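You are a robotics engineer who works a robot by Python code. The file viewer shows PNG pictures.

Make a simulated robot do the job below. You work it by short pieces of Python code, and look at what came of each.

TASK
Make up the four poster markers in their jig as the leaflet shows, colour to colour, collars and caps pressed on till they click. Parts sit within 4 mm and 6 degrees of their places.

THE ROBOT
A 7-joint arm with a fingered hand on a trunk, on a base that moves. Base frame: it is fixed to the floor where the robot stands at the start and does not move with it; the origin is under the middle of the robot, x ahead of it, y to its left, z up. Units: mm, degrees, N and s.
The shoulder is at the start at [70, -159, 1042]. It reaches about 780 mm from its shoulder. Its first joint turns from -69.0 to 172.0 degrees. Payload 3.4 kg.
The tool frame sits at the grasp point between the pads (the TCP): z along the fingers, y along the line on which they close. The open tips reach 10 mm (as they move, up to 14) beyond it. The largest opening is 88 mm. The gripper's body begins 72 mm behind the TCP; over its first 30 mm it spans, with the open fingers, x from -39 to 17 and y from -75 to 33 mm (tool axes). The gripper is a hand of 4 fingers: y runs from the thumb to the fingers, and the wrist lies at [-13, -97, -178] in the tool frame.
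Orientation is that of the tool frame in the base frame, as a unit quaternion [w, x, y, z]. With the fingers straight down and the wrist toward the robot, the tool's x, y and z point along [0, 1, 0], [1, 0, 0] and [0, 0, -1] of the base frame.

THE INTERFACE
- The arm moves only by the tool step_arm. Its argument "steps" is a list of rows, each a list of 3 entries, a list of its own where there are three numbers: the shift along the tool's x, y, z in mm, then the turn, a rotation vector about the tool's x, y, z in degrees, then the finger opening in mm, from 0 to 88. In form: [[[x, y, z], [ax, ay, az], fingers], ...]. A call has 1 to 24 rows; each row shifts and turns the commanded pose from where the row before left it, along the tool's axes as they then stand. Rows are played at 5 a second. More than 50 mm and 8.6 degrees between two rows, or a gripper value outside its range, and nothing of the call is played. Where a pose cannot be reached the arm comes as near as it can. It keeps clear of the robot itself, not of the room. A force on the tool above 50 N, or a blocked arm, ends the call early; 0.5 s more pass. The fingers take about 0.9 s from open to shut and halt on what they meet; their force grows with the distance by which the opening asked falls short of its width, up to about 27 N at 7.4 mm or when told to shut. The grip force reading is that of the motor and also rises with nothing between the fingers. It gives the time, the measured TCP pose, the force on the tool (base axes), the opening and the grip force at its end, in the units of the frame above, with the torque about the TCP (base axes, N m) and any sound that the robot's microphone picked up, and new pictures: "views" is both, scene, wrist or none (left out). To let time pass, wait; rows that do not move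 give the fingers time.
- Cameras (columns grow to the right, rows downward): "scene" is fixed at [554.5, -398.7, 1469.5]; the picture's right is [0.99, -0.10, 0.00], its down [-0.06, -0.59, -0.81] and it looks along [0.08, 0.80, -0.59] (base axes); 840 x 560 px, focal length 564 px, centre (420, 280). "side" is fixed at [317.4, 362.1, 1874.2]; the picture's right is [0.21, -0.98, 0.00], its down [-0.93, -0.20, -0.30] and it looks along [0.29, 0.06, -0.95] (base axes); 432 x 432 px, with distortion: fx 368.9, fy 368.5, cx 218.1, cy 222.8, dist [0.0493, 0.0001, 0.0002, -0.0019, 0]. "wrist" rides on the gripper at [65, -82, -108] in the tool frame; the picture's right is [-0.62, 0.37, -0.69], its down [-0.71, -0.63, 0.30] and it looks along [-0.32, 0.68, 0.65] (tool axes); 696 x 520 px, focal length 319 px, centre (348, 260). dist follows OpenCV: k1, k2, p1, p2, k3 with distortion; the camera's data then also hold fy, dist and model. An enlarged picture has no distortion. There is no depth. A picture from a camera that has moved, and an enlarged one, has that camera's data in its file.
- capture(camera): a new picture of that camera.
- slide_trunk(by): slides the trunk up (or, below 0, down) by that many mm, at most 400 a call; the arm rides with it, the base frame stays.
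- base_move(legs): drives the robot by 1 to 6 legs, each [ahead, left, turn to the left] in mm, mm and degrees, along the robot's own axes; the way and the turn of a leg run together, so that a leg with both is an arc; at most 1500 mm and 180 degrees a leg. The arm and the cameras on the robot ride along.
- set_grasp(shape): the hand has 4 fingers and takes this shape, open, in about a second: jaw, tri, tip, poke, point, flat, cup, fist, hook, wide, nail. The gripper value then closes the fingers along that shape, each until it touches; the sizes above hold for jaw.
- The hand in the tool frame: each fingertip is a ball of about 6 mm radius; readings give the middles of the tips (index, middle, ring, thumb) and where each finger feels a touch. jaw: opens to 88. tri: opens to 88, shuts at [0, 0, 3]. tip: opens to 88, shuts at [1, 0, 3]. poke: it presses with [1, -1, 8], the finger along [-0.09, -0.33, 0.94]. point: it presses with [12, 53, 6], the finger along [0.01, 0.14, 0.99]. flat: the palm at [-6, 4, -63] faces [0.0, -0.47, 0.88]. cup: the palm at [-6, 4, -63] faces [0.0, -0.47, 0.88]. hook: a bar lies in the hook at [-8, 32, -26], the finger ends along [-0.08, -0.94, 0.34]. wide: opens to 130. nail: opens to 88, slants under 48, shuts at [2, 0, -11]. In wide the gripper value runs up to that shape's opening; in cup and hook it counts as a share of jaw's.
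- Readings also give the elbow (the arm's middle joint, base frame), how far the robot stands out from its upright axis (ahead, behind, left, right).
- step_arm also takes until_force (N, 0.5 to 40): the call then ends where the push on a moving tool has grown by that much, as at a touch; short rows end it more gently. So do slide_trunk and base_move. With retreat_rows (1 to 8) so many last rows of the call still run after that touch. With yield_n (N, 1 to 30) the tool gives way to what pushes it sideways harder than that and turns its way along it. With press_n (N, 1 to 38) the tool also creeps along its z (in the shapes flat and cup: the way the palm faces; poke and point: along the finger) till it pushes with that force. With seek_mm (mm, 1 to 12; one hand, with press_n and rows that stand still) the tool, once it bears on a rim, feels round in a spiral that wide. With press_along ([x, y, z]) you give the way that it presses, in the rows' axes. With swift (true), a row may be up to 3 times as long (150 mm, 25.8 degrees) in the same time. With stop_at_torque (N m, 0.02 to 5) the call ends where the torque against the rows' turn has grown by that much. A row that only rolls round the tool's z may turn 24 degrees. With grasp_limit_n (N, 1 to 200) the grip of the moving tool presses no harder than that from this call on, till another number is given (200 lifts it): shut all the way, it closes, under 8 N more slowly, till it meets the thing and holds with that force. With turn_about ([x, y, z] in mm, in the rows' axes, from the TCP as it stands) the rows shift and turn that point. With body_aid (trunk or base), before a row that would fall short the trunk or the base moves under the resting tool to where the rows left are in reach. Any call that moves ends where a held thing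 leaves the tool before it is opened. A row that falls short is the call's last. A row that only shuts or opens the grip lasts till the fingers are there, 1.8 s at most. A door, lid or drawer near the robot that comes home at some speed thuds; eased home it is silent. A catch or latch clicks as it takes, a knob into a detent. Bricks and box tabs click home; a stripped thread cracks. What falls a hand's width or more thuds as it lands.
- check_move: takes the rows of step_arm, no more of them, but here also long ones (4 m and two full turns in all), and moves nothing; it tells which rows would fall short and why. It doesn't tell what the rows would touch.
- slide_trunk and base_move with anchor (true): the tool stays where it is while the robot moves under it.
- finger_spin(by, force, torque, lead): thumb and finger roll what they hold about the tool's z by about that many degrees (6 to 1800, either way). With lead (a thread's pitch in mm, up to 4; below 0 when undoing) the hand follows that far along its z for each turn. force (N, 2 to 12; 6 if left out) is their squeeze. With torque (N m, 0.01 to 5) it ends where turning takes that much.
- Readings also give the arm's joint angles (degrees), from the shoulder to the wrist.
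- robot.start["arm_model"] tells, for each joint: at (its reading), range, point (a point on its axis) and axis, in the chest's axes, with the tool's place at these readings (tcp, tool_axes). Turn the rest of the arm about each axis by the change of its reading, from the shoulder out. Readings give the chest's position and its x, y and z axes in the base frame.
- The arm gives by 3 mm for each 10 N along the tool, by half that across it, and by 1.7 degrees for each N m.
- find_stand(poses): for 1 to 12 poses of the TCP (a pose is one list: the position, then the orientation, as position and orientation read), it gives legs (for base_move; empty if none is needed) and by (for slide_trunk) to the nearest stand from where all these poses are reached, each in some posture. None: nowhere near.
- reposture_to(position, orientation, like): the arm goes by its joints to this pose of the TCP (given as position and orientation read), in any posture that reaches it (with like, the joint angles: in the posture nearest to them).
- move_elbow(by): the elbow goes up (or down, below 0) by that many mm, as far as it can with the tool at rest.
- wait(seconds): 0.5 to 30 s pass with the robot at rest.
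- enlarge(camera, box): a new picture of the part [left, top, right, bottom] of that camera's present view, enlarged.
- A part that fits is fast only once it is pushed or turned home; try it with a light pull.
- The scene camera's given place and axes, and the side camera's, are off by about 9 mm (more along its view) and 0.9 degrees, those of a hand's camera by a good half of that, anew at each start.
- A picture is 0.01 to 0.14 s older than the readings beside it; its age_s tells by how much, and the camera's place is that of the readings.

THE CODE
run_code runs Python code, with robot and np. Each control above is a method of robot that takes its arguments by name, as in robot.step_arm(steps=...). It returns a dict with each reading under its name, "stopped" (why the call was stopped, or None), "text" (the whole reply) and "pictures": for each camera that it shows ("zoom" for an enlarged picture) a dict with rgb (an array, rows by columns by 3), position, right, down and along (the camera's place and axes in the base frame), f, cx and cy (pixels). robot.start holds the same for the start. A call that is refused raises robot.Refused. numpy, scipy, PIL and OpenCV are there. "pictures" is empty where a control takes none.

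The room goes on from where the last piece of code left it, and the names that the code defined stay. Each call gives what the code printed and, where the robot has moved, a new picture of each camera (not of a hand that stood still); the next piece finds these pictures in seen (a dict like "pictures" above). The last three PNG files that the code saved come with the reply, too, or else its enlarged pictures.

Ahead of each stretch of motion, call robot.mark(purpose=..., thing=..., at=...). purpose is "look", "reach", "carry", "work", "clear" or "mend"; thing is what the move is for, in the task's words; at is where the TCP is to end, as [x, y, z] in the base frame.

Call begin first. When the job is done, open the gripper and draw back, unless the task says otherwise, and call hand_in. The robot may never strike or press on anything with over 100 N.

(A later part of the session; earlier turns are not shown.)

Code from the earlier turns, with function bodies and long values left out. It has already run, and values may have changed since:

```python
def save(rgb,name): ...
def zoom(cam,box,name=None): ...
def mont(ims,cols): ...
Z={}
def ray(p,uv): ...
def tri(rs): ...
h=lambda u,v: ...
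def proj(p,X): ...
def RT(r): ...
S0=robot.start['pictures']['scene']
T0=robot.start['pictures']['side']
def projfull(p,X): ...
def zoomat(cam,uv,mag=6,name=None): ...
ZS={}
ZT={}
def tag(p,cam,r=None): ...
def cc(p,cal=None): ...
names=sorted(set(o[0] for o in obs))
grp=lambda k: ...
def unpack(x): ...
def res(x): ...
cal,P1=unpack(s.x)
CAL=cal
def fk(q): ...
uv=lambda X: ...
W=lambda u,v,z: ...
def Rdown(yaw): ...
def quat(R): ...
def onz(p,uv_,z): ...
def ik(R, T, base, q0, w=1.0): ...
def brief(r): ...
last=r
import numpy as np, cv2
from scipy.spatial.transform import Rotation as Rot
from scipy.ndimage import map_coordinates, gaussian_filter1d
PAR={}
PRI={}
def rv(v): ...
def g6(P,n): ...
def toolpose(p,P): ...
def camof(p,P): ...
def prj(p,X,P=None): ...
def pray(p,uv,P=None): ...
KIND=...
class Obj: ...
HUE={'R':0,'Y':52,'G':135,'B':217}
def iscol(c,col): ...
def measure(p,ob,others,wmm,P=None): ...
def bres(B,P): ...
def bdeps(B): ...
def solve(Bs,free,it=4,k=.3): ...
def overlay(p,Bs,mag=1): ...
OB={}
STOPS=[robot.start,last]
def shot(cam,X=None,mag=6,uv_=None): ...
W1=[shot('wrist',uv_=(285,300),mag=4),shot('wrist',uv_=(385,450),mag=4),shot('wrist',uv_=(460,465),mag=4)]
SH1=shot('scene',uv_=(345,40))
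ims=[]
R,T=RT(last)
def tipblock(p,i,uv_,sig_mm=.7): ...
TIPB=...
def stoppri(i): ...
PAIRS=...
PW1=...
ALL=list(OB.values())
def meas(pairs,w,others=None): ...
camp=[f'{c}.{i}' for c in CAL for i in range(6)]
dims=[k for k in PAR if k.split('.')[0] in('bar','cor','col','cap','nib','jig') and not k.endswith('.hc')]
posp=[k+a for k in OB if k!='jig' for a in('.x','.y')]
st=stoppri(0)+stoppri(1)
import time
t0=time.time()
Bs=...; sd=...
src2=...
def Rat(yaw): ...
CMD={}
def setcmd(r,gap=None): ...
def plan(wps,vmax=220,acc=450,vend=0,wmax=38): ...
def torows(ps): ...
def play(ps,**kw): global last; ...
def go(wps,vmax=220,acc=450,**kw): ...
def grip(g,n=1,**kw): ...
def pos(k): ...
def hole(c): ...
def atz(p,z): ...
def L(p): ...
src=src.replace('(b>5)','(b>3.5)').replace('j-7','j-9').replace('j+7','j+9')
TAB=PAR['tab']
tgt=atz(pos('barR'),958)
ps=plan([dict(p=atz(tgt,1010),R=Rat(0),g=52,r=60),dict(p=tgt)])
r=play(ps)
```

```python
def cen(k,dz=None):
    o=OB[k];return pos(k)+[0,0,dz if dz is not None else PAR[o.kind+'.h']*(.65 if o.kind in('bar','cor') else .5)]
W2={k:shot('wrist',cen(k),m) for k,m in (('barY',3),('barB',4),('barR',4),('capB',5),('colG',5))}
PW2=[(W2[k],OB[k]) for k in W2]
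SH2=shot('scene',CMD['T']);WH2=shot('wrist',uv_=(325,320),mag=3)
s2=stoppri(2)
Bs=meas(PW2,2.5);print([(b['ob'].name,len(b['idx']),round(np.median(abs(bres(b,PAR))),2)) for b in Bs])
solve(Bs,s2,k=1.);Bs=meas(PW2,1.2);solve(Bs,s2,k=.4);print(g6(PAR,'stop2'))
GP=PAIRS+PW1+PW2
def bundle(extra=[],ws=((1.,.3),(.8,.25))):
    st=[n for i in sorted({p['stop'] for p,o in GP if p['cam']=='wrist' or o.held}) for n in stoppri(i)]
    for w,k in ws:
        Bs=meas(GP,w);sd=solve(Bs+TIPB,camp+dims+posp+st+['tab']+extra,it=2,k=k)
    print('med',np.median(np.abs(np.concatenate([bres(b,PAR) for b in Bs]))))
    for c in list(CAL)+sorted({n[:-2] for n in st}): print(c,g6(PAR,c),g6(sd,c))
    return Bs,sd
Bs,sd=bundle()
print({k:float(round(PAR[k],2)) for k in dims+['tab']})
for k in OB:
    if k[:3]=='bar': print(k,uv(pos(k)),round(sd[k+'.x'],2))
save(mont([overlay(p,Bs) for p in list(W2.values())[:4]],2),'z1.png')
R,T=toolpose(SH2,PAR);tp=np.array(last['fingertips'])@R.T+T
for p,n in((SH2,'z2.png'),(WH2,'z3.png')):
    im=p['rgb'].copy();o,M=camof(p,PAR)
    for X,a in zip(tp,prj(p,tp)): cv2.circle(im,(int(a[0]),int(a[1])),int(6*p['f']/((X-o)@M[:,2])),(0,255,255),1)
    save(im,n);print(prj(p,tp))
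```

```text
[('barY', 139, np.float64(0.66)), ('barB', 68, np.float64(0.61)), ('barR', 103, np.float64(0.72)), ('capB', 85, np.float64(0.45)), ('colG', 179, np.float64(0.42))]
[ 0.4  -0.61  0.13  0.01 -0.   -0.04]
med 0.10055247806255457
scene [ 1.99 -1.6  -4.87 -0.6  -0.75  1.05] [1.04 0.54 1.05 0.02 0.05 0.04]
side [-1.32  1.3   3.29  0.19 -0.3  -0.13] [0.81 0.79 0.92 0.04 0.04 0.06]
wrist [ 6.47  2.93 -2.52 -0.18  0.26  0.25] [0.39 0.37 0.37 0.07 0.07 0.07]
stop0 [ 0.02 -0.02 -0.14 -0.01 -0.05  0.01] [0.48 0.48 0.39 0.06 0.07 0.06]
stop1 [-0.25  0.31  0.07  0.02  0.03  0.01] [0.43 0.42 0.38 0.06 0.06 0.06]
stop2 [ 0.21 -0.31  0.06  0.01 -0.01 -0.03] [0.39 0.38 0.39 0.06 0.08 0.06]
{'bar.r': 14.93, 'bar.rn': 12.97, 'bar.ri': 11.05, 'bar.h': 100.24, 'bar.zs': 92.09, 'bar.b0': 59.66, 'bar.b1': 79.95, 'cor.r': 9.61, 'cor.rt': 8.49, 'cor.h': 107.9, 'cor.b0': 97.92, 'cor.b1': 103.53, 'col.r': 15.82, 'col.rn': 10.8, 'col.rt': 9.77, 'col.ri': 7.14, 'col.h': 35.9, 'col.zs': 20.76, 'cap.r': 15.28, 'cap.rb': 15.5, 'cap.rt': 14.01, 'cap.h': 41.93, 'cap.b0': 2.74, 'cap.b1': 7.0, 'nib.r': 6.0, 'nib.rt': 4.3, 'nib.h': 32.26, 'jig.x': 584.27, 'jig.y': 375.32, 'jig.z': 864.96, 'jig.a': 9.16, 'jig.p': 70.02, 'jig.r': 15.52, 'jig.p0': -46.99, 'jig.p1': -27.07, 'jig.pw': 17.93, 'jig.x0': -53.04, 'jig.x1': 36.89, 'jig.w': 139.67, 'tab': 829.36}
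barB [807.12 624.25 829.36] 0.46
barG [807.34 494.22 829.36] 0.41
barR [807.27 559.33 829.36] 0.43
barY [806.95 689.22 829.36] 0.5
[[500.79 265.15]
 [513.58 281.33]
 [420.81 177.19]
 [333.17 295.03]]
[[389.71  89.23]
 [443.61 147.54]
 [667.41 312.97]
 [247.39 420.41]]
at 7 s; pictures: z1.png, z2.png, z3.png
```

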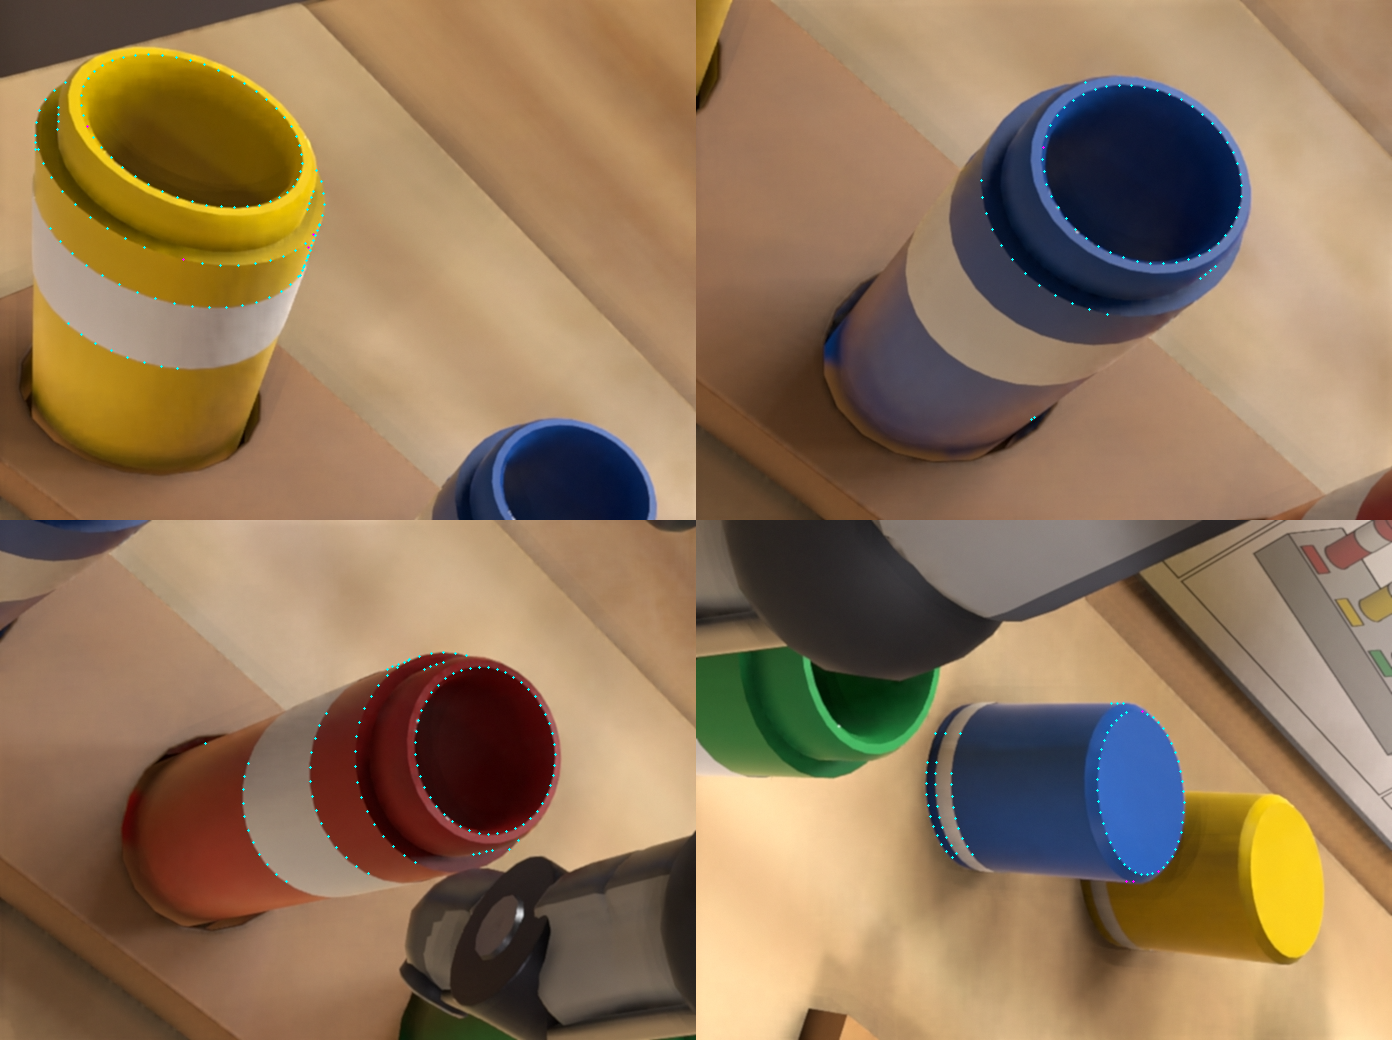

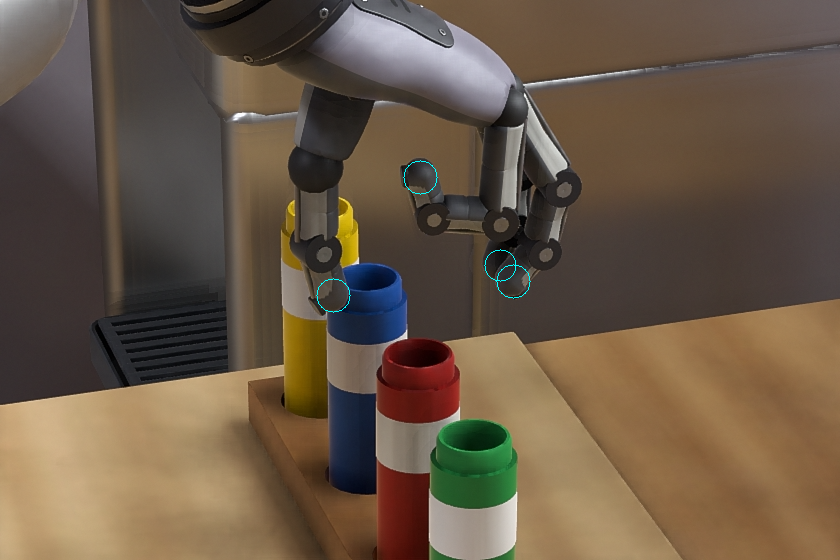

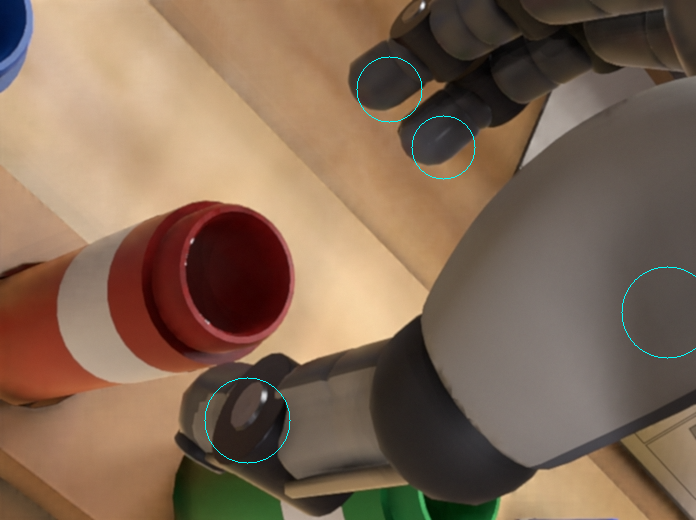

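```python
for nm,p in (('start',Z['w0']),('w_hand',Z['w_hand']),('W1',W1[0]),('W2',W2['barR']),('WH2',WH2)):
    M=np.c_[p['right'],p['down'],p['along']]
    print(nm,p['R'].T@(p['position']-p['T']),(p['R'].T@M).T.ravel().round(4).tolist(),p['f'],p['cx'],p['cy'])
r=robot.capture(camera='wrist');print(r['text']);print(r.keys());p=r['pictures']['wrist'];print({k:v for k,v in p.items() if k!='rgb'})
print(WH2['position'])
WH3=shot('wrist',uv_=(345,270),mag=6);p=WH3
R,T=toolpose(p,PAR);tp=np.array(last['fingertips'])@R.T+T
im=p['rgb'].copy();o,M=camof(p,PAR)
for X,a in zip(tp,prj(p,tp)): cv2.circle(im,(int(a[0]),int(a[1])),int(6*p['f']/((X-o)@M[:,2])),(0,255,255),1)
save(im,'z1.png');print(prj(p,tp))
```

```text
start [  65.71  -82.81 -108.48] [-0.6176, 0.3677, -0.6952, -0.7157, -0.6292, 0.303, -0.3259, 0.6846, 0.6518] 319.1 348.0 260.0
w_hand [  65.71  -82.81 -108.48] [-0.6176, 0.3677, -0.6952, -0.7157, -0.6292, 0.303, -0.3259, 0.6846, 0.6518] 638.2 344.0 140.0
W1 [  65.26  -81.76 -109.26] [-0.6199, 0.3691, -0.6926, -0.7153, -0.6287, 0.3052, -0.3227, 0.6845, 0.6537] 1276.5 600.0 100.0
W2 [  66.66  -82.25 -107.86] [-0.62, 0.3704, -0.6917, -0.7155, -0.6286, 0.3047, -0.3221, 0.6838, 0.6548] 1276.5 724.0 -28.0
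WH2 [  66.66  -82.25 -107.86] [-0.62, 0.3704, -0.6917, -0.7155, -0.6286, 0.3047, -0.3221, 0.6838, 0.6548] 953.7 416.7 80.7
taken
dict_keys(['stopped', 'text', 'taken', 'pictures'])
{'position': array([ 618.1,  731.7, 1067.4]), 'right': array([ 0.46, -0.55,  0.69]), 'down': array([-0.51, -0.81, -0.3 ]), 'along': array([ 0.73, -0.21, -0.66]), 'f': 319.1, 'cx': 348.0, 'cy': 260.0, 'age_s': 0.023}
[ 618.1  731.7 1067.4]
[[311.8  217.13]
 [420.02 334.19]
 [869.33 666.33]
 [ 26.08 882.02]]
at 7 s; pictures: z1.png
```

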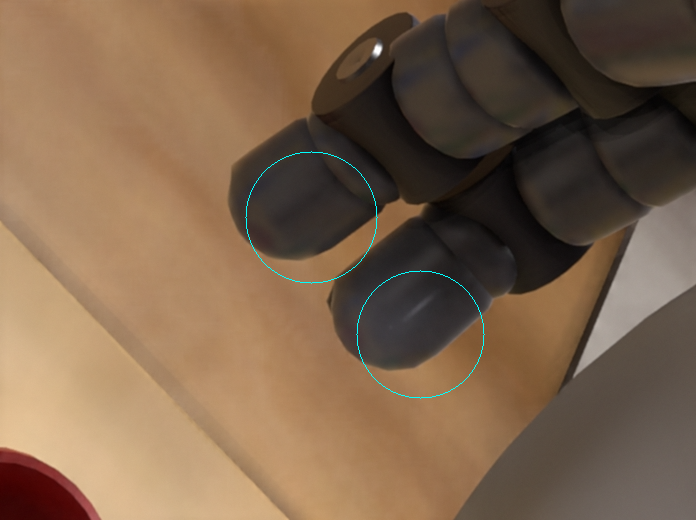

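```python
MOUNTS=[];
def camM(p):
    M=np.c_[p['right'],p['down'],p['along']];u,_,vt=np.linalg.svd(M);return u@vt
WP={0:Z['w0'],1:W1[0],2:WH2}
MR=Rot.from_matrix([RT(STOPS[i])[0].T@camM(p) for i,p in WP.items()]).mean().as_matrix()
MT=np.array([65.45,-82.3,-108.4])
def campose(p):
    R=camM(p)@MR.T;return R,np.array(p['position'])-R@MT
POSE={i:campose(p) for i,p in WP.items()}
for p in list(Z.values())+W1+[SH1,SH2,WH2,WH3]+list(W2.values()):
    p['R'],p['T']=POSE[p['stop']]
print([uv(POSE[i][1]-RT(STOPS[i])[1]) for i in POSE])
def stoppri(i):
    for j in range(6): PRI[f'stop{i}.{j}']=(0,.35 if j<3 else .06)
    return [f'stop{i}.{j}' for j in range(6)]
TIPB=TIPB[:4]+TIPB[5:]+[tipblock(WH3,0,(294,195)),tipblock(WH3,1,(394,306)),tipblock(WH2,3,(222,405)),tipblock(SH2,3,(333,296)),tipblock(SH2,1,(513,281)),tipblock(SH2,2,(420,177))]
Bs,sd=bundle()
print([bres(b,PAR)*.7 for b in TIPB])
print({k:float(round(PAR[k],2)) for k in ['tab','jig.x','jig.y','jig.z','jig.a']})
for k in OB:
    if k[:3]=='bar': print(k,uv(pos(k)),round(sd[k+'.x'],2))
print(uv(POSE[2][1]),uv(CMD['T']),np.degrees(Rot.from_matrix(POSE[2][0]@Rat(0).T).as_rotvec()))
```

```text
[array([-0.47, -0.04,  0.34]), array([ 0.57, -0.05,  0.8 ]), array([-0.03,  1.44, -0.74])]
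med 0.09961358749777137
scene [ 1.22 -1.66 -5.67 -0.61 -0.73  1.08] [0.79 0.45 0.77 0.02 0.04 0.03]
side [-0.8   1.69  2.87  0.19 -0.29 -0.1 ] [0.69 0.74 0.63 0.04 0.03 0.04]
wrist [ 7.25  3.68 -2.92 -0.19  0.26  0.27] [0.28 0.27 0.29 0.05 0.04 0.05]
stop0 [ 0.14  0.11 -0.08 -0.01 -0.03  0.01] [0.31 0.31 0.26 0.04 0.04 0.04]
stop1 [-0.32  0.25 -0.    0.02  0.01  0.01] [0.27 0.26 0.25 0.04 0.04 0.04]
stop2 [ 0.18 -0.35  0.08 -0.   -0.   -0.03] [0.25 0.24 0.24 0.04 0.05 0.04]
[array([ 0.31, -0.48]), array([ 1.  , -0.33]), array([-0.05, -0.09]), array([-0.16, -1.12]), array([-0.93,  0.49]), array([-0.54,  0.15]), array([-0.08, -0.97]), array([-0.62,  0.43]), array([0.15, 1.01]), array([1.41, 0.44]), array([-0.12, -0.16]), array([-0.11,  0.35]), array([0.13, 0.39])]
{'tab': 830.01, 'jig.x': 583.75, 'jig.y': 374.52, 'jig.z': 865.64, 'jig.a': 9.13}
barB [806.6  623.31 830.01] 0.33
barG [806.76 493.34 830.01] 0.31
barR [806.71 558.41 830.01] 0.31
barY [806.46 688.27 830.01] 0.35
[807.49 560.2  958.76] [807.44 559.01 958.  ] [-0.01  0.16  0.09]
at 7 s; pictures: none, as the robot has not moved
```

```python
TAB=PAR['tab']
MLOG=[]
def sync():
    p=robot.capture(camera='wrist')['pictures']['wrist'];i=len(STOPS)-1;POSE[i]=campose(p)
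    MLOG.append(POSE[i][0].T@(POSE[i][1]-RT(STOPS[i])[1]))
    CMD['R'],CMD['T']=POSE[i][0].copy(),POSE[i][1].copy();return POSE[i]
def play(ps,**kw):
    global last
    for i in range(0,len(ps),24):
        ch=ps[i:i+24];r=robot.step_arm(steps=torows(ch),views='none',**kw);last=r;STOPS.append(r);stoppri(len(STOPS)-1)
        Tc,Rc,CMD['g']=ch[-1];R,T=sync()
        print('t',r['time'],'stop',r['stopped'],'uvz',uv(T),'off',uv(T-Tc),np.degrees(uv(Rot.from_matrix(R@Rc.T).as_rotvec())),'F',uv(np.array(r['ft_force'])),'gap',r['finger_gap'],'gf',r['gripper_force'],'q',np.array(r['joint angles']).round())
        ex={k:v for k,v in r.items() if k not in robot.start and not k.startswith('joints allow')}
        if ex: print('   ',ex)
        if r['stopped']: break
    return r
_shot=shot
def shot(cam,X=None,mag=6,uv_=None):
    p=_shot(cam,X,mag,uv_);p['R'],p['T']=POSE[len(STOPS)-1];return p
sync()
g=atz(pos('barR'),TAB+80)+Rat(0)@[.4,0,0]
robot.mark(purpose='reach',thing='red barrel',at=L(g))
go([dict(p=atz(g,940),R=Rat(0),r=10),dict(p=g,g=44)],vmax=100)
r=grip(0,grasp_limit_n=15);print(r['text'])
```

```text
t 8.7 stop None uvz [806.25 557.59 910.79] off [-0.46 -1.22  0.79] [ 0.08  0.15 -0.03] F [0.15 0.28 1.2 ] gap 44.1 gf 0.0 q [ 113.   12.   69.   83.   78.   65. -104.]
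t 10.1 stop None uvz [806.11 557.47 910.89] off [-0.14 -0.12  0.1 ] [-0.    0.   -0.02] F [-0.37  0.87  0.2 ] gap 23.0 gf 11.0 q [ 113.   12.   69.   83.   78.   65. -104.]
    {'mean force': [0.09, 0.07, -0.03], 'touch': [[5.4, 13.7, 4.3], [-4.7, 14.2, 2.4], None, [0.5, -14.6, 2.0]]}
time: 10.1
position: [709.0, 679.3, 909.8]
orientation: [0.0, 0.649, 0.761, -0.001]
ft_force: [-0.5, 0.8, 0.2]
mean force: [0.09, 0.07, -0.03]
wrist_torque: [0.03, -0.01, -0.03]
finger_gap: 23.0
gripper_force: 11.0
shape: tri
fingertips: [[8.5, 16.5, 4.6], [-7.2, 17.0, 3.7], [-21.4, -6.1, -48.7], [0.4, -18.2, 1.4]]
touch: [[5.4, 13.7, 4.3], [-4.7, 14.2, 2.4], -, [0.5, -14.6, 2.0]]
joint angles: [112.9, 11.9, 68.6, 83.1, 78.0, 64.7, -103.5]
elbow: [505.0, 385.0, 1138.7]
joints allow a turn about the tool's z of: [70.0, -50.0]
trunk travel left (down, up): [-664.0, 176.0]
robot x, y, heading: [151.8, 517.3, 9.2]
stands out: [627.0, 256.0, 262.0, 264.0]
chest position: [150.9, 518.1, 1041.8]
chest axes: [[0.9873, 0.1591, -0.001], [-0.1591, 0.9873, 0.0005], [0.0011, -0.0004, 1.0]]
at 10 s; pictures: scene, wrist, side
```

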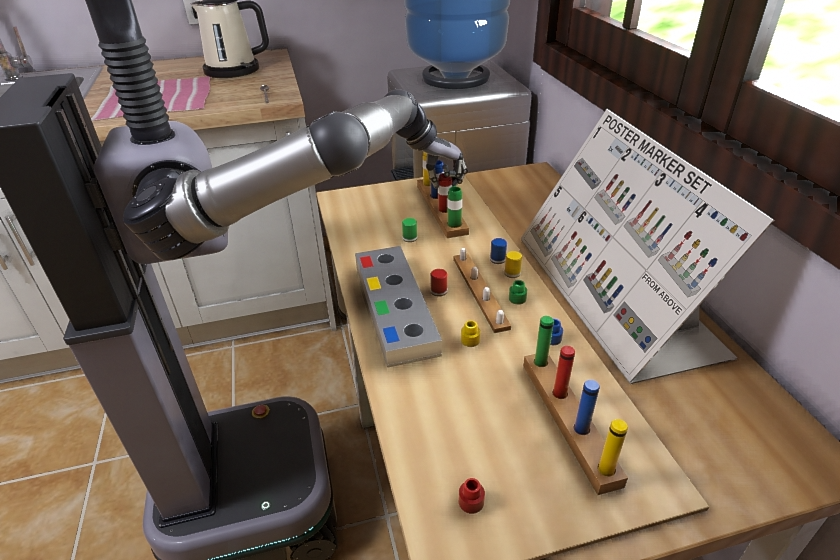

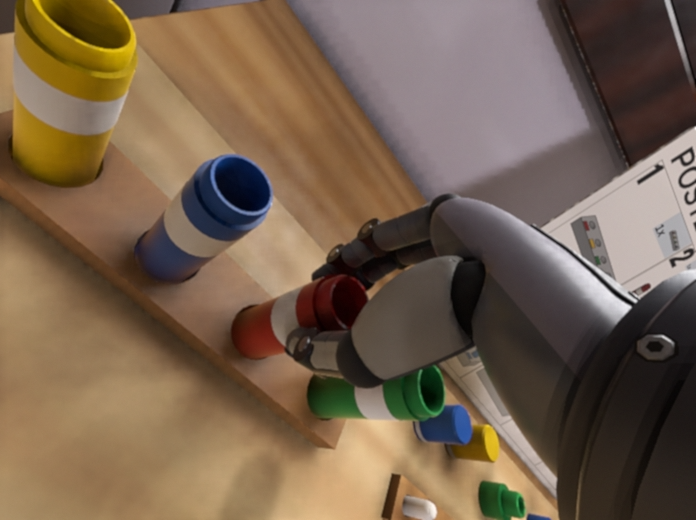

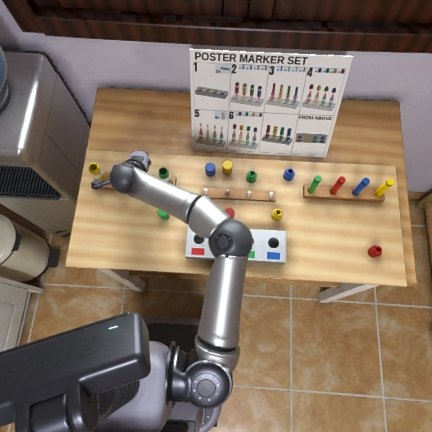

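```python
for i in (2,3,4): print(i,uv(RT(STOPS[i])[1]),uv(POSE[i][1]))
W4={k:shot('wrist',cen(k),m) for k,m in (('barY',2.5),('barB',3.5),('barR',3.5),('barG',3.5))}
PW4=[(W4[k],OB[k]) for k in ('barY','barB','barG')]
s4=[f'stop4.{j}' for j in range(6)]
for j in range(3): PRI[s4[j]]=(0,1.5)
for w,k in((2.5,1),(1.2,.4),(.8,.25)): Bs=meas(PW4,w);sd=solve(Bs,s4,k=k)
print(uv(g6(PAR,'stop4')[:3]),g6(PAR,'stop4')[3:],g6(sd,'stop4'))
def mkheld(k,foot=None):
    o=OB[k];R,T=toolpose(dict(R=POSE[len(STOPS)-1][0],T=POSE[len(STOPS)-1][1],stop=len(STOPS)-1),PAR)
    t=R.T@(pos(k)-T) if foot is None else np.array(foot,float)
    n='H'+k;PAR[n+'.x'],PAR[n+'.y'],PAR[n+'.z']=t;PAR[n+'.tx']=PAR[n+'.ty']=0.
    return Obj(n,o.kind,o.col,held=True)
def hpar(H): return [H.name+a for a in('.x','.y','.z','.tx','.ty')]
H=mkheld('barR');H.zmin=853;print([PAR[n] for n in hpar(H)])
SH4=shot('scene',cen('barR'))
oth=[o for o in ALL if o.name!='barR']
for w,k in((3,1.5),(2,.8),(1.2,.4),(.8,.25)): Bh=meas([(W4['barR'],H),(SH4,H)],w,oth);sd=solve(Bh,hpar(H),k=k)
print(np.array([PAR[n] for n in hpar(H)]),np.array(list(sd.values())))
save(overlay(W4['barR'],Bh),'z1.png');save(overlay(SH4,Bh),'z2.png');save(mont([overlay(W4[k],Bs) for k in('barY','barB','barG')],3),'z3.png')
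```

```text
2 [807.52 558.76 959.5 ] [807.49 560.2  958.76]
3 [807.06 559.64 909.7 ] [806.25 557.59 910.79]
4 [806.93 559.46 909.8 ] [806.11 557.47 910.89]
[ 0.13  1.62 -0.19] [-0.05 -0.    0.07] [0.08 0.07 0.09 0.05 0.06 0.04]
[np.float64(-0.7124663870861), np.float64(0.6980758797300923), np.float64(80.69591259281067), 0.0, 0.0]
[ 0.13  0.75 80.47 -0.89  0.13] [0.58 0.34 0.09 0.22 0.35]
at 10 s; pictures: z1.png, z2.png
```

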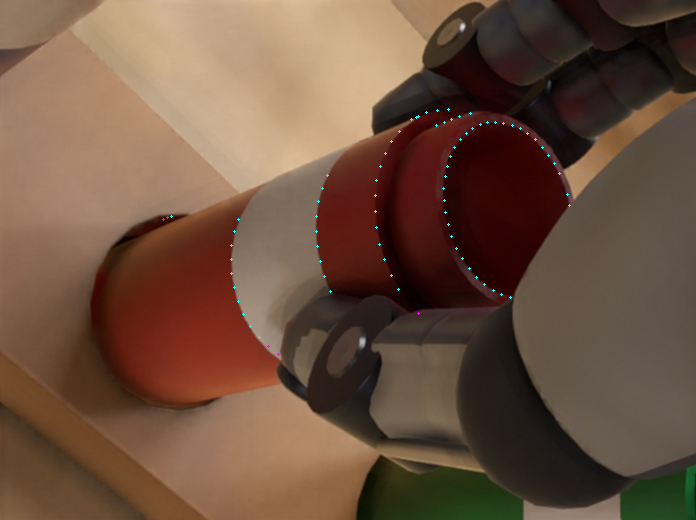

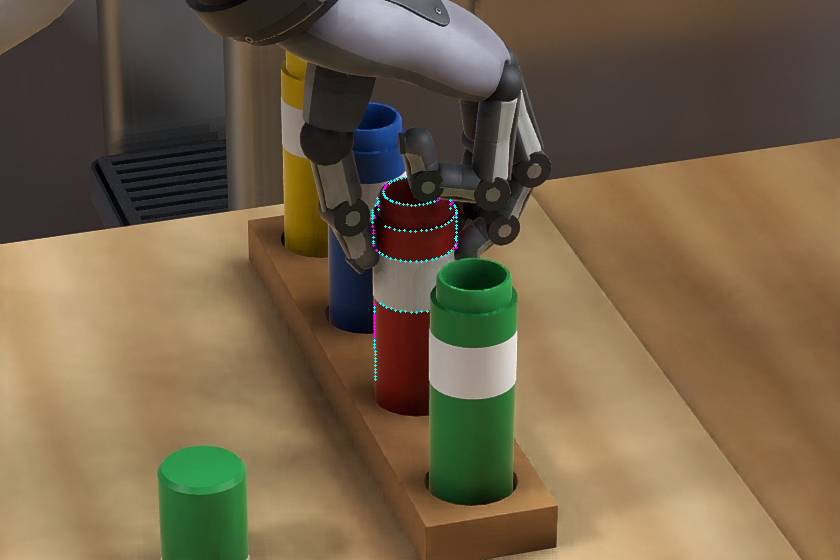

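```python
def stoppri(i):
    for j in range(6): PRI[f'stop{i}.{j}']=(0,.8 if j<3 else .1)
    return [f'stop{i}.{j}' for j in range(6)]
def sync(pred=None):
    p=robot.capture(camera='wrist')['pictures']['wrist'];i=len(STOPS)-1;Rc,Tc=campose(p);Rr,Tr=RT(STOPS[i])
    POSE[i]=(Rot.from_matrix([Rc,Rr]).mean().as_matrix(),(Tc+Tr)/2)
    CMD['R'],CMD['T']=POSE[i][0].copy(),POSE[i][1].copy()
    if pred is not None and np.linalg.norm(pred-CMD['T'])<2.5: CMD['T']=(CMD['T']+pred)/2
    return POSE[i]
def play(ps,**kw):
    global last
    for i in range(0,len(ps),24):
        ch=ps[i:i+24];r=robot.step_arm(steps=torows(ch),views='none',**kw);last=r;STOPS.append(r);stoppri(len(STOPS)-1)
        Tc,Rc,CMD['g']=ch[-1];R,T=sync(None if (r['stopped'] or 'press_n' in kw) else Tc)
        print('#%d'%(len(STOPS)-1),'t',r['time'],'stop',r['stopped'],'uvz',uv(T),'off',uv(T-Tc),np.degrees(uv(Rot.from_matrix(R@Rc.T).as_rotvec())),'F',uv(np.array(r['ft_force'])),'gap',r['finger_gap'],'gf',r['gripper_force'],'q',np.array(r['joint angles']).round())
        ex={k:v for k,v in r.items() if k not in robot.start and not k.startswith('joints allow')}
        if ex: print('   ',ex)
        if r['stopped']: break
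    return r
# the wrist pictures' pose follows the fused pose
def camof(p,P):
    if 'M0' not in p:
        M=np.c_[p['right'],p['down'],p['along']];u,_,vt=np.linalg.svd(M);p['M0']=u@vt
    c=g6(P,p['cam'])
    if p['cam']=='wrist':
        R,T=toolpose(p,P);M=R@MR;return T+R@MT+M@c[:3],M@rv(c[3:])
    M=p['M0'];return np.array(p['position'],float)+M@c[:3],M@rv(c[3:])
for i in range(5):
    if i!=3: stoppri(i)
    Rr,Tr=RT(STOPS[i]);Rc,Tc=POSE[i];new=(Rot.from_matrix([Rc,Rr]).mean().as_matrix(),(Tc+Tr)/2)
    s=g6(PAR,f'stop{i}');s[:3]+=Tc-new[1];s[3:]=np.degrees(Rot.from_matrix(rv(s[3:])@Rc@new[0].T).as_rotvec())
    for j in range(6): PAR[f'stop{i}.{j}']=s[j]
    POSE[i]=new
for p in list(Z.values())+W1+[SH1,SH2,WH2,WH3,SH4]+list(W2.values())+list(W4.values()): p['R'],p['T']=POSE[p['stop']]
PALM=np.array([(346,338),(357,312),(383,282),(418,259),(434,252),(428,230),(432,197),(455,189),(532,218),(640,292),(720,240),(720,540),(554,540),(551,460),(497,393),(471,350),(386,392),(358,392),(334,370)],float)
def addmask(p):
    k=p['f']/319.1;cv=lambda a:((np.array(a)-[348,260])*k+[p['cx'],p['cy']])
    m=np.zeros(p['rgb'].shape[:2],np.uint8);cv2.fillPoly(m,[cv(PALM).astype(np.int32)],1)
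    R,T=toolpose(p,PAR);tp=np.array(STOPS[p['stop']]['fingertips'][3])
    a=prj(p,R@tp+T)[0];b=cv((355,362))
    cv2.line(m,tuple(int(x) for x in a+np.array([2,3])*k),tuple(int(x) for x in b),1,int(46*k));p['mask']=m
def shot(cam,X=None,mag=6,uv_=None):
    p=_shot(cam,X,mag,uv_);p['R'],p['T']=POSE[len(STOPS)-1]
    if cam=='wrist': addmask(p)
    return p
src=src.replace("if ob.col: good&=","if ob.col and 'mask' not in p: good&=");exec(src[src.index('def measure'):src.index('def bres')])
for p in list(W2.values())+list(W4.values()): addmask(p)
GP=PAIRS+PW1+PW2+PW4
Bs,sd=bundle()
def here():
    i=len(STOPS)-1;R,T=toolpose(dict(R=POSE[i][0],T=POSE[i][1],stop=i),PAR);CMD['R'],CMD['T']=R,T;return R,T
print(uv(here()[1]),PAR['tab'],PAR['jig.z'],uv(hole('R')))
save(mont([overlay(W4[k],Bs) for k in('barY','barB','barG')]+[W4['barR']['rgb']//(1+W4['barR']['mask'][...,None])],2),'z1.png')
T=CMD['T'];tg=atz(hole('R'),PAR['jig.z']+80.5+6)
ps=plan([dict(p=T+[0,0,26],v=70),dict(p=T+[0,0,64],r=30),dict(p=atz(tg,975),r=22,R=Rat(0)),dict(p=tg)])
print(len(ps),robot.check_move(steps=torows(ps))['text'])
robot.mark(purpose='carry',thing='red barrel',at=L(atz(tg,915)))
play(ps)
```

```text
med 0.09542568980402236
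scene [ 1.29 -1.63 -5.13 -0.61 -0.73  1.08] [1.17 0.57 1.19 0.02 0.06 0.04]
side [-0.75  1.75  3.64  0.2  -0.28 -0.1 ] [0.83 0.79 1.07 0.04 0.04 0.06]
wrist [ 7.22  3.72 -2.82 -0.19  0.27  0.26] [0.3  0.31 0.33 0.07 0.06 0.07]
stop0 [ 0.16  0.02 -0.12 -0.08 -0.06 -0.02] [0.58 0.57 0.46 0.06 0.06 0.05]
stop1 [ 0.03 -0.19  0.2   0.07 -0.01  0.01] [0.49 0.47 0.45 0.05 0.06 0.05]
stop2 [ 0.09 -0.03 -0.39  0.05 -0.   -0.03] [0.41 0.4  0.42 0.06 0.07 0.05]
stop4 [-0.27  0.22  0.29 -0.02  0.02  0.01] [0.41 0.4  0.43 0.07 0.08 0.06]
[806.28 558.73 910.64] 830.0869726114876 865.6771652799998 [635.26 382.86 865.68]
11 every row is in reach
fingertips at the last pose, as now bent (base frame): [[583.0, 488.0, 947.0], [586.0, 474.0, 948.0], [565.0, 456.0, 999.0], [550.0, 476.0, 949.0]]
#5 t 13.3 stop None uvz [635.3  382.98 950.64] off [ 0.04  0.12 -1.53] [ 0.33 -0.2   0.12] F [ 0.52  0.73 -0.7 ] gap 20.8 gf 15.3 q [ 132.   60.   67.  138.   78.   76. -101.]
    {'touch': [[5.3, 12.5, 2.6], [-6.1, 13.2, 3.0], None, [0.2, -13.6, 1.9]]}
at 13 s; pictures: scene, wrist, side, z1.png
```

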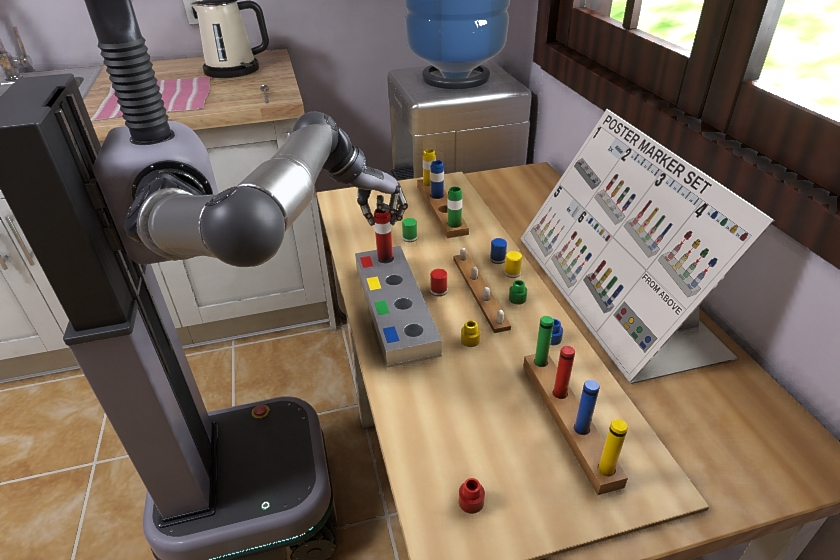

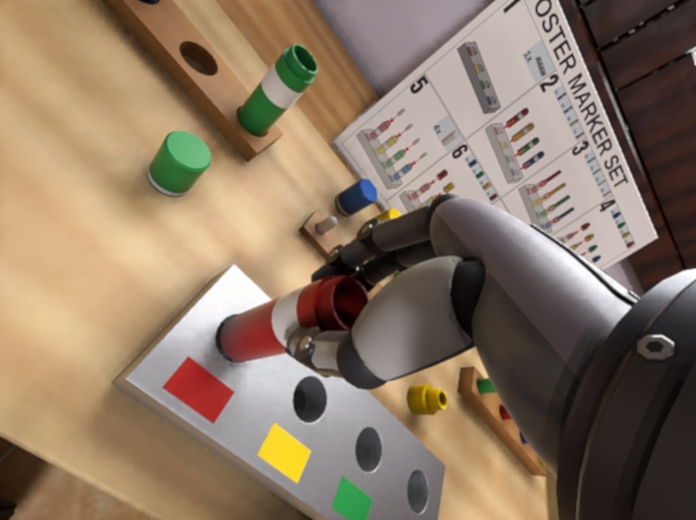

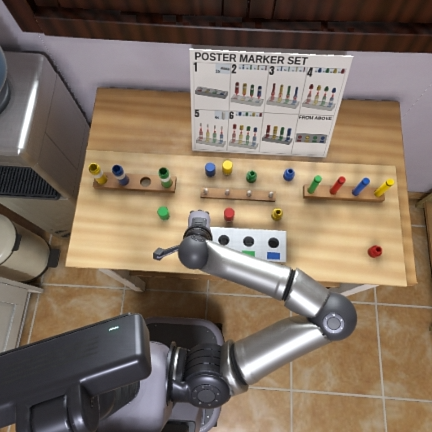

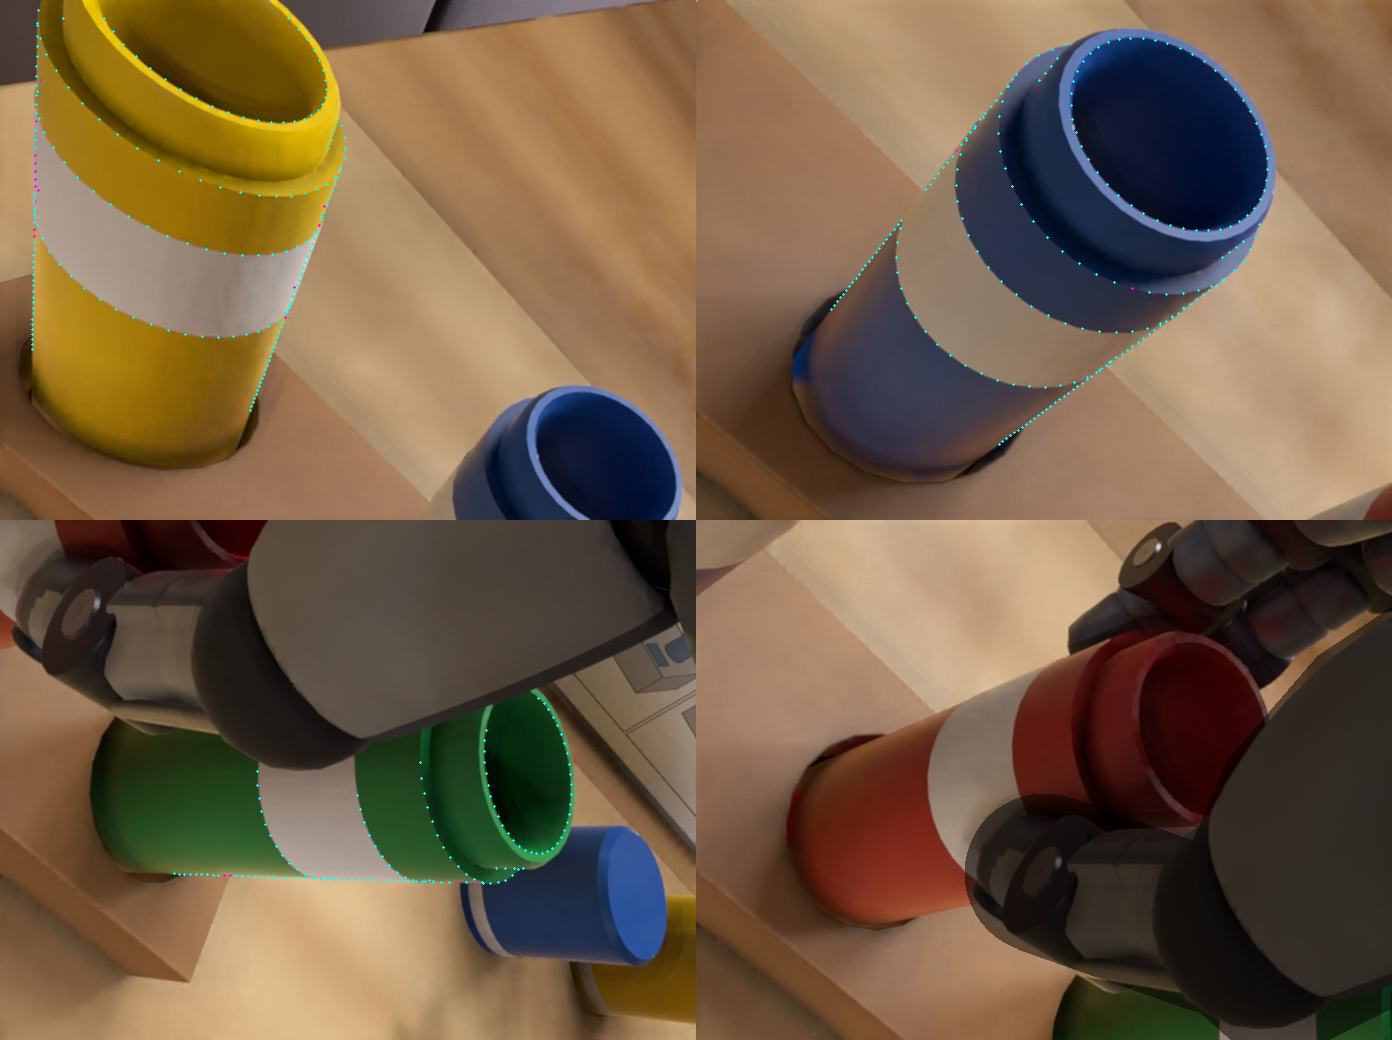

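```python
def cur(): return len(STOPS)-1
def locate(refs,others,ws=((2.5,1),(1.3,.4),(.8,.25))):
    s=stoppri(cur())
    for w,k in ws: Bs=meas(refs,w,others);sd=solve(Bs,s,k=k,it=3)
    print('stop corr',uv(g6(PAR,'stop%d'%cur())[:3]),g6(PAR,'stop%d'%cur())[3:],'sd',g6(sd,'stop%d'%cur())[:3],'n',[len(b['idx']) for b in Bs],'med',np.median(abs(np.concatenate([bres(b,PAR) for b in Bs]))).round(2))
    here();return Bs
def fitobj(H,pics,others,ws=((3,1.5),(2,.8),(1.2,.4),(.8,.25)),free=None):
    free=free or hpar(H)
    for w,k in ws: Bh=meas([(p,H) for p in pics],w,others);sd=solve(Bh,free,k=k,it=3)
    print(H.name,np.array([PAR.get(n,0) for n in hpar(H)]),'sd',np.array(list(sd.values())),'n',[len(b['idx']) for b in Bh],'med',[float(np.median(abs(bres(b,PAR))).round(2)) for b in Bh])
    return Bh
def hworld(H):
    i=cur();return H.pose(PAR,dict(R=POSE[i][0],T=POSE[i][1],stop=i))
H.zmin=-1
ALL=[o for o in OB.values() if o.name!='barR']
wj=shot('wrist',uv_=(270,390),mag=2);wc=shot('wrist',cen('capG'),4);wb=shot('wrist',cen('barG'),4);wy=shot('wrist',cen('colY'),6)
wh=shot('wrist',uv_=(290,325),mag=3.5);sh=shot('scene',CMD['T']-[0,0,50])
refs=[(wj,OB['jig']),(wc,OB['capG']),(wb,OB['barG']),(wy,OB['colY'])]
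Bs=locate(refs,ALL+[H]);Bh=fitobj(H,[wh,sh],ALL)
R,t=hworld(H);print('foot-hole',uv(t-hole('R')),'axis deg',np.degrees(uv(R[:,2]))[:2])
Bh1=fitobj(H,[wh],ALL,ws=((.8,.25),));R,t=hworld(H);print('wrist only: foot-hole',uv(t-hole('R')),'axis deg',np.degrees(uv(R[:,2]))[:2])
Bh=fitobj(H,[wh,sh],ALL,ws=((.8,.25),))
save(overlay(wh,Bh,2),'z1.png');save(overlay(sh,Bh,2),'z2.png');save(overlay(wj,Bs),'z3.png')
```

```text
stop corr [-0.53  0.44  0.24] [-0.02 -0.05 -0.07] sd [0.07 0.07 0.09] n [324, 170, 232, 201] med 0.09
HbarR [-1.21 -0.59 80.12 -0.22 -0.34] sd [0.14 0.1  0.09 0.09 0.11] n [197, 214] med [0.05, 0.14]
foot-hole [-0.74 -0.23  5.08] axis deg [-0.46  0.03]
HbarR [-1.49 -0.21 79.84 -0.58 -0.59] sd [0.23 0.28 0.71 0.28 0.16] n [197] med [0.05]
wrist only: foot-hole [-0.36 -0.51  5.36] axis deg [-0.82  0.29]
HbarR [-1.25 -0.52 80.07 -0.29 -0.38] sd [0.14 0.11 0.09 0.1  0.11] n [194, 210] med [0.05, 0.17]
at 13 s; pictures: z1.png, z2.png, z3.png
```

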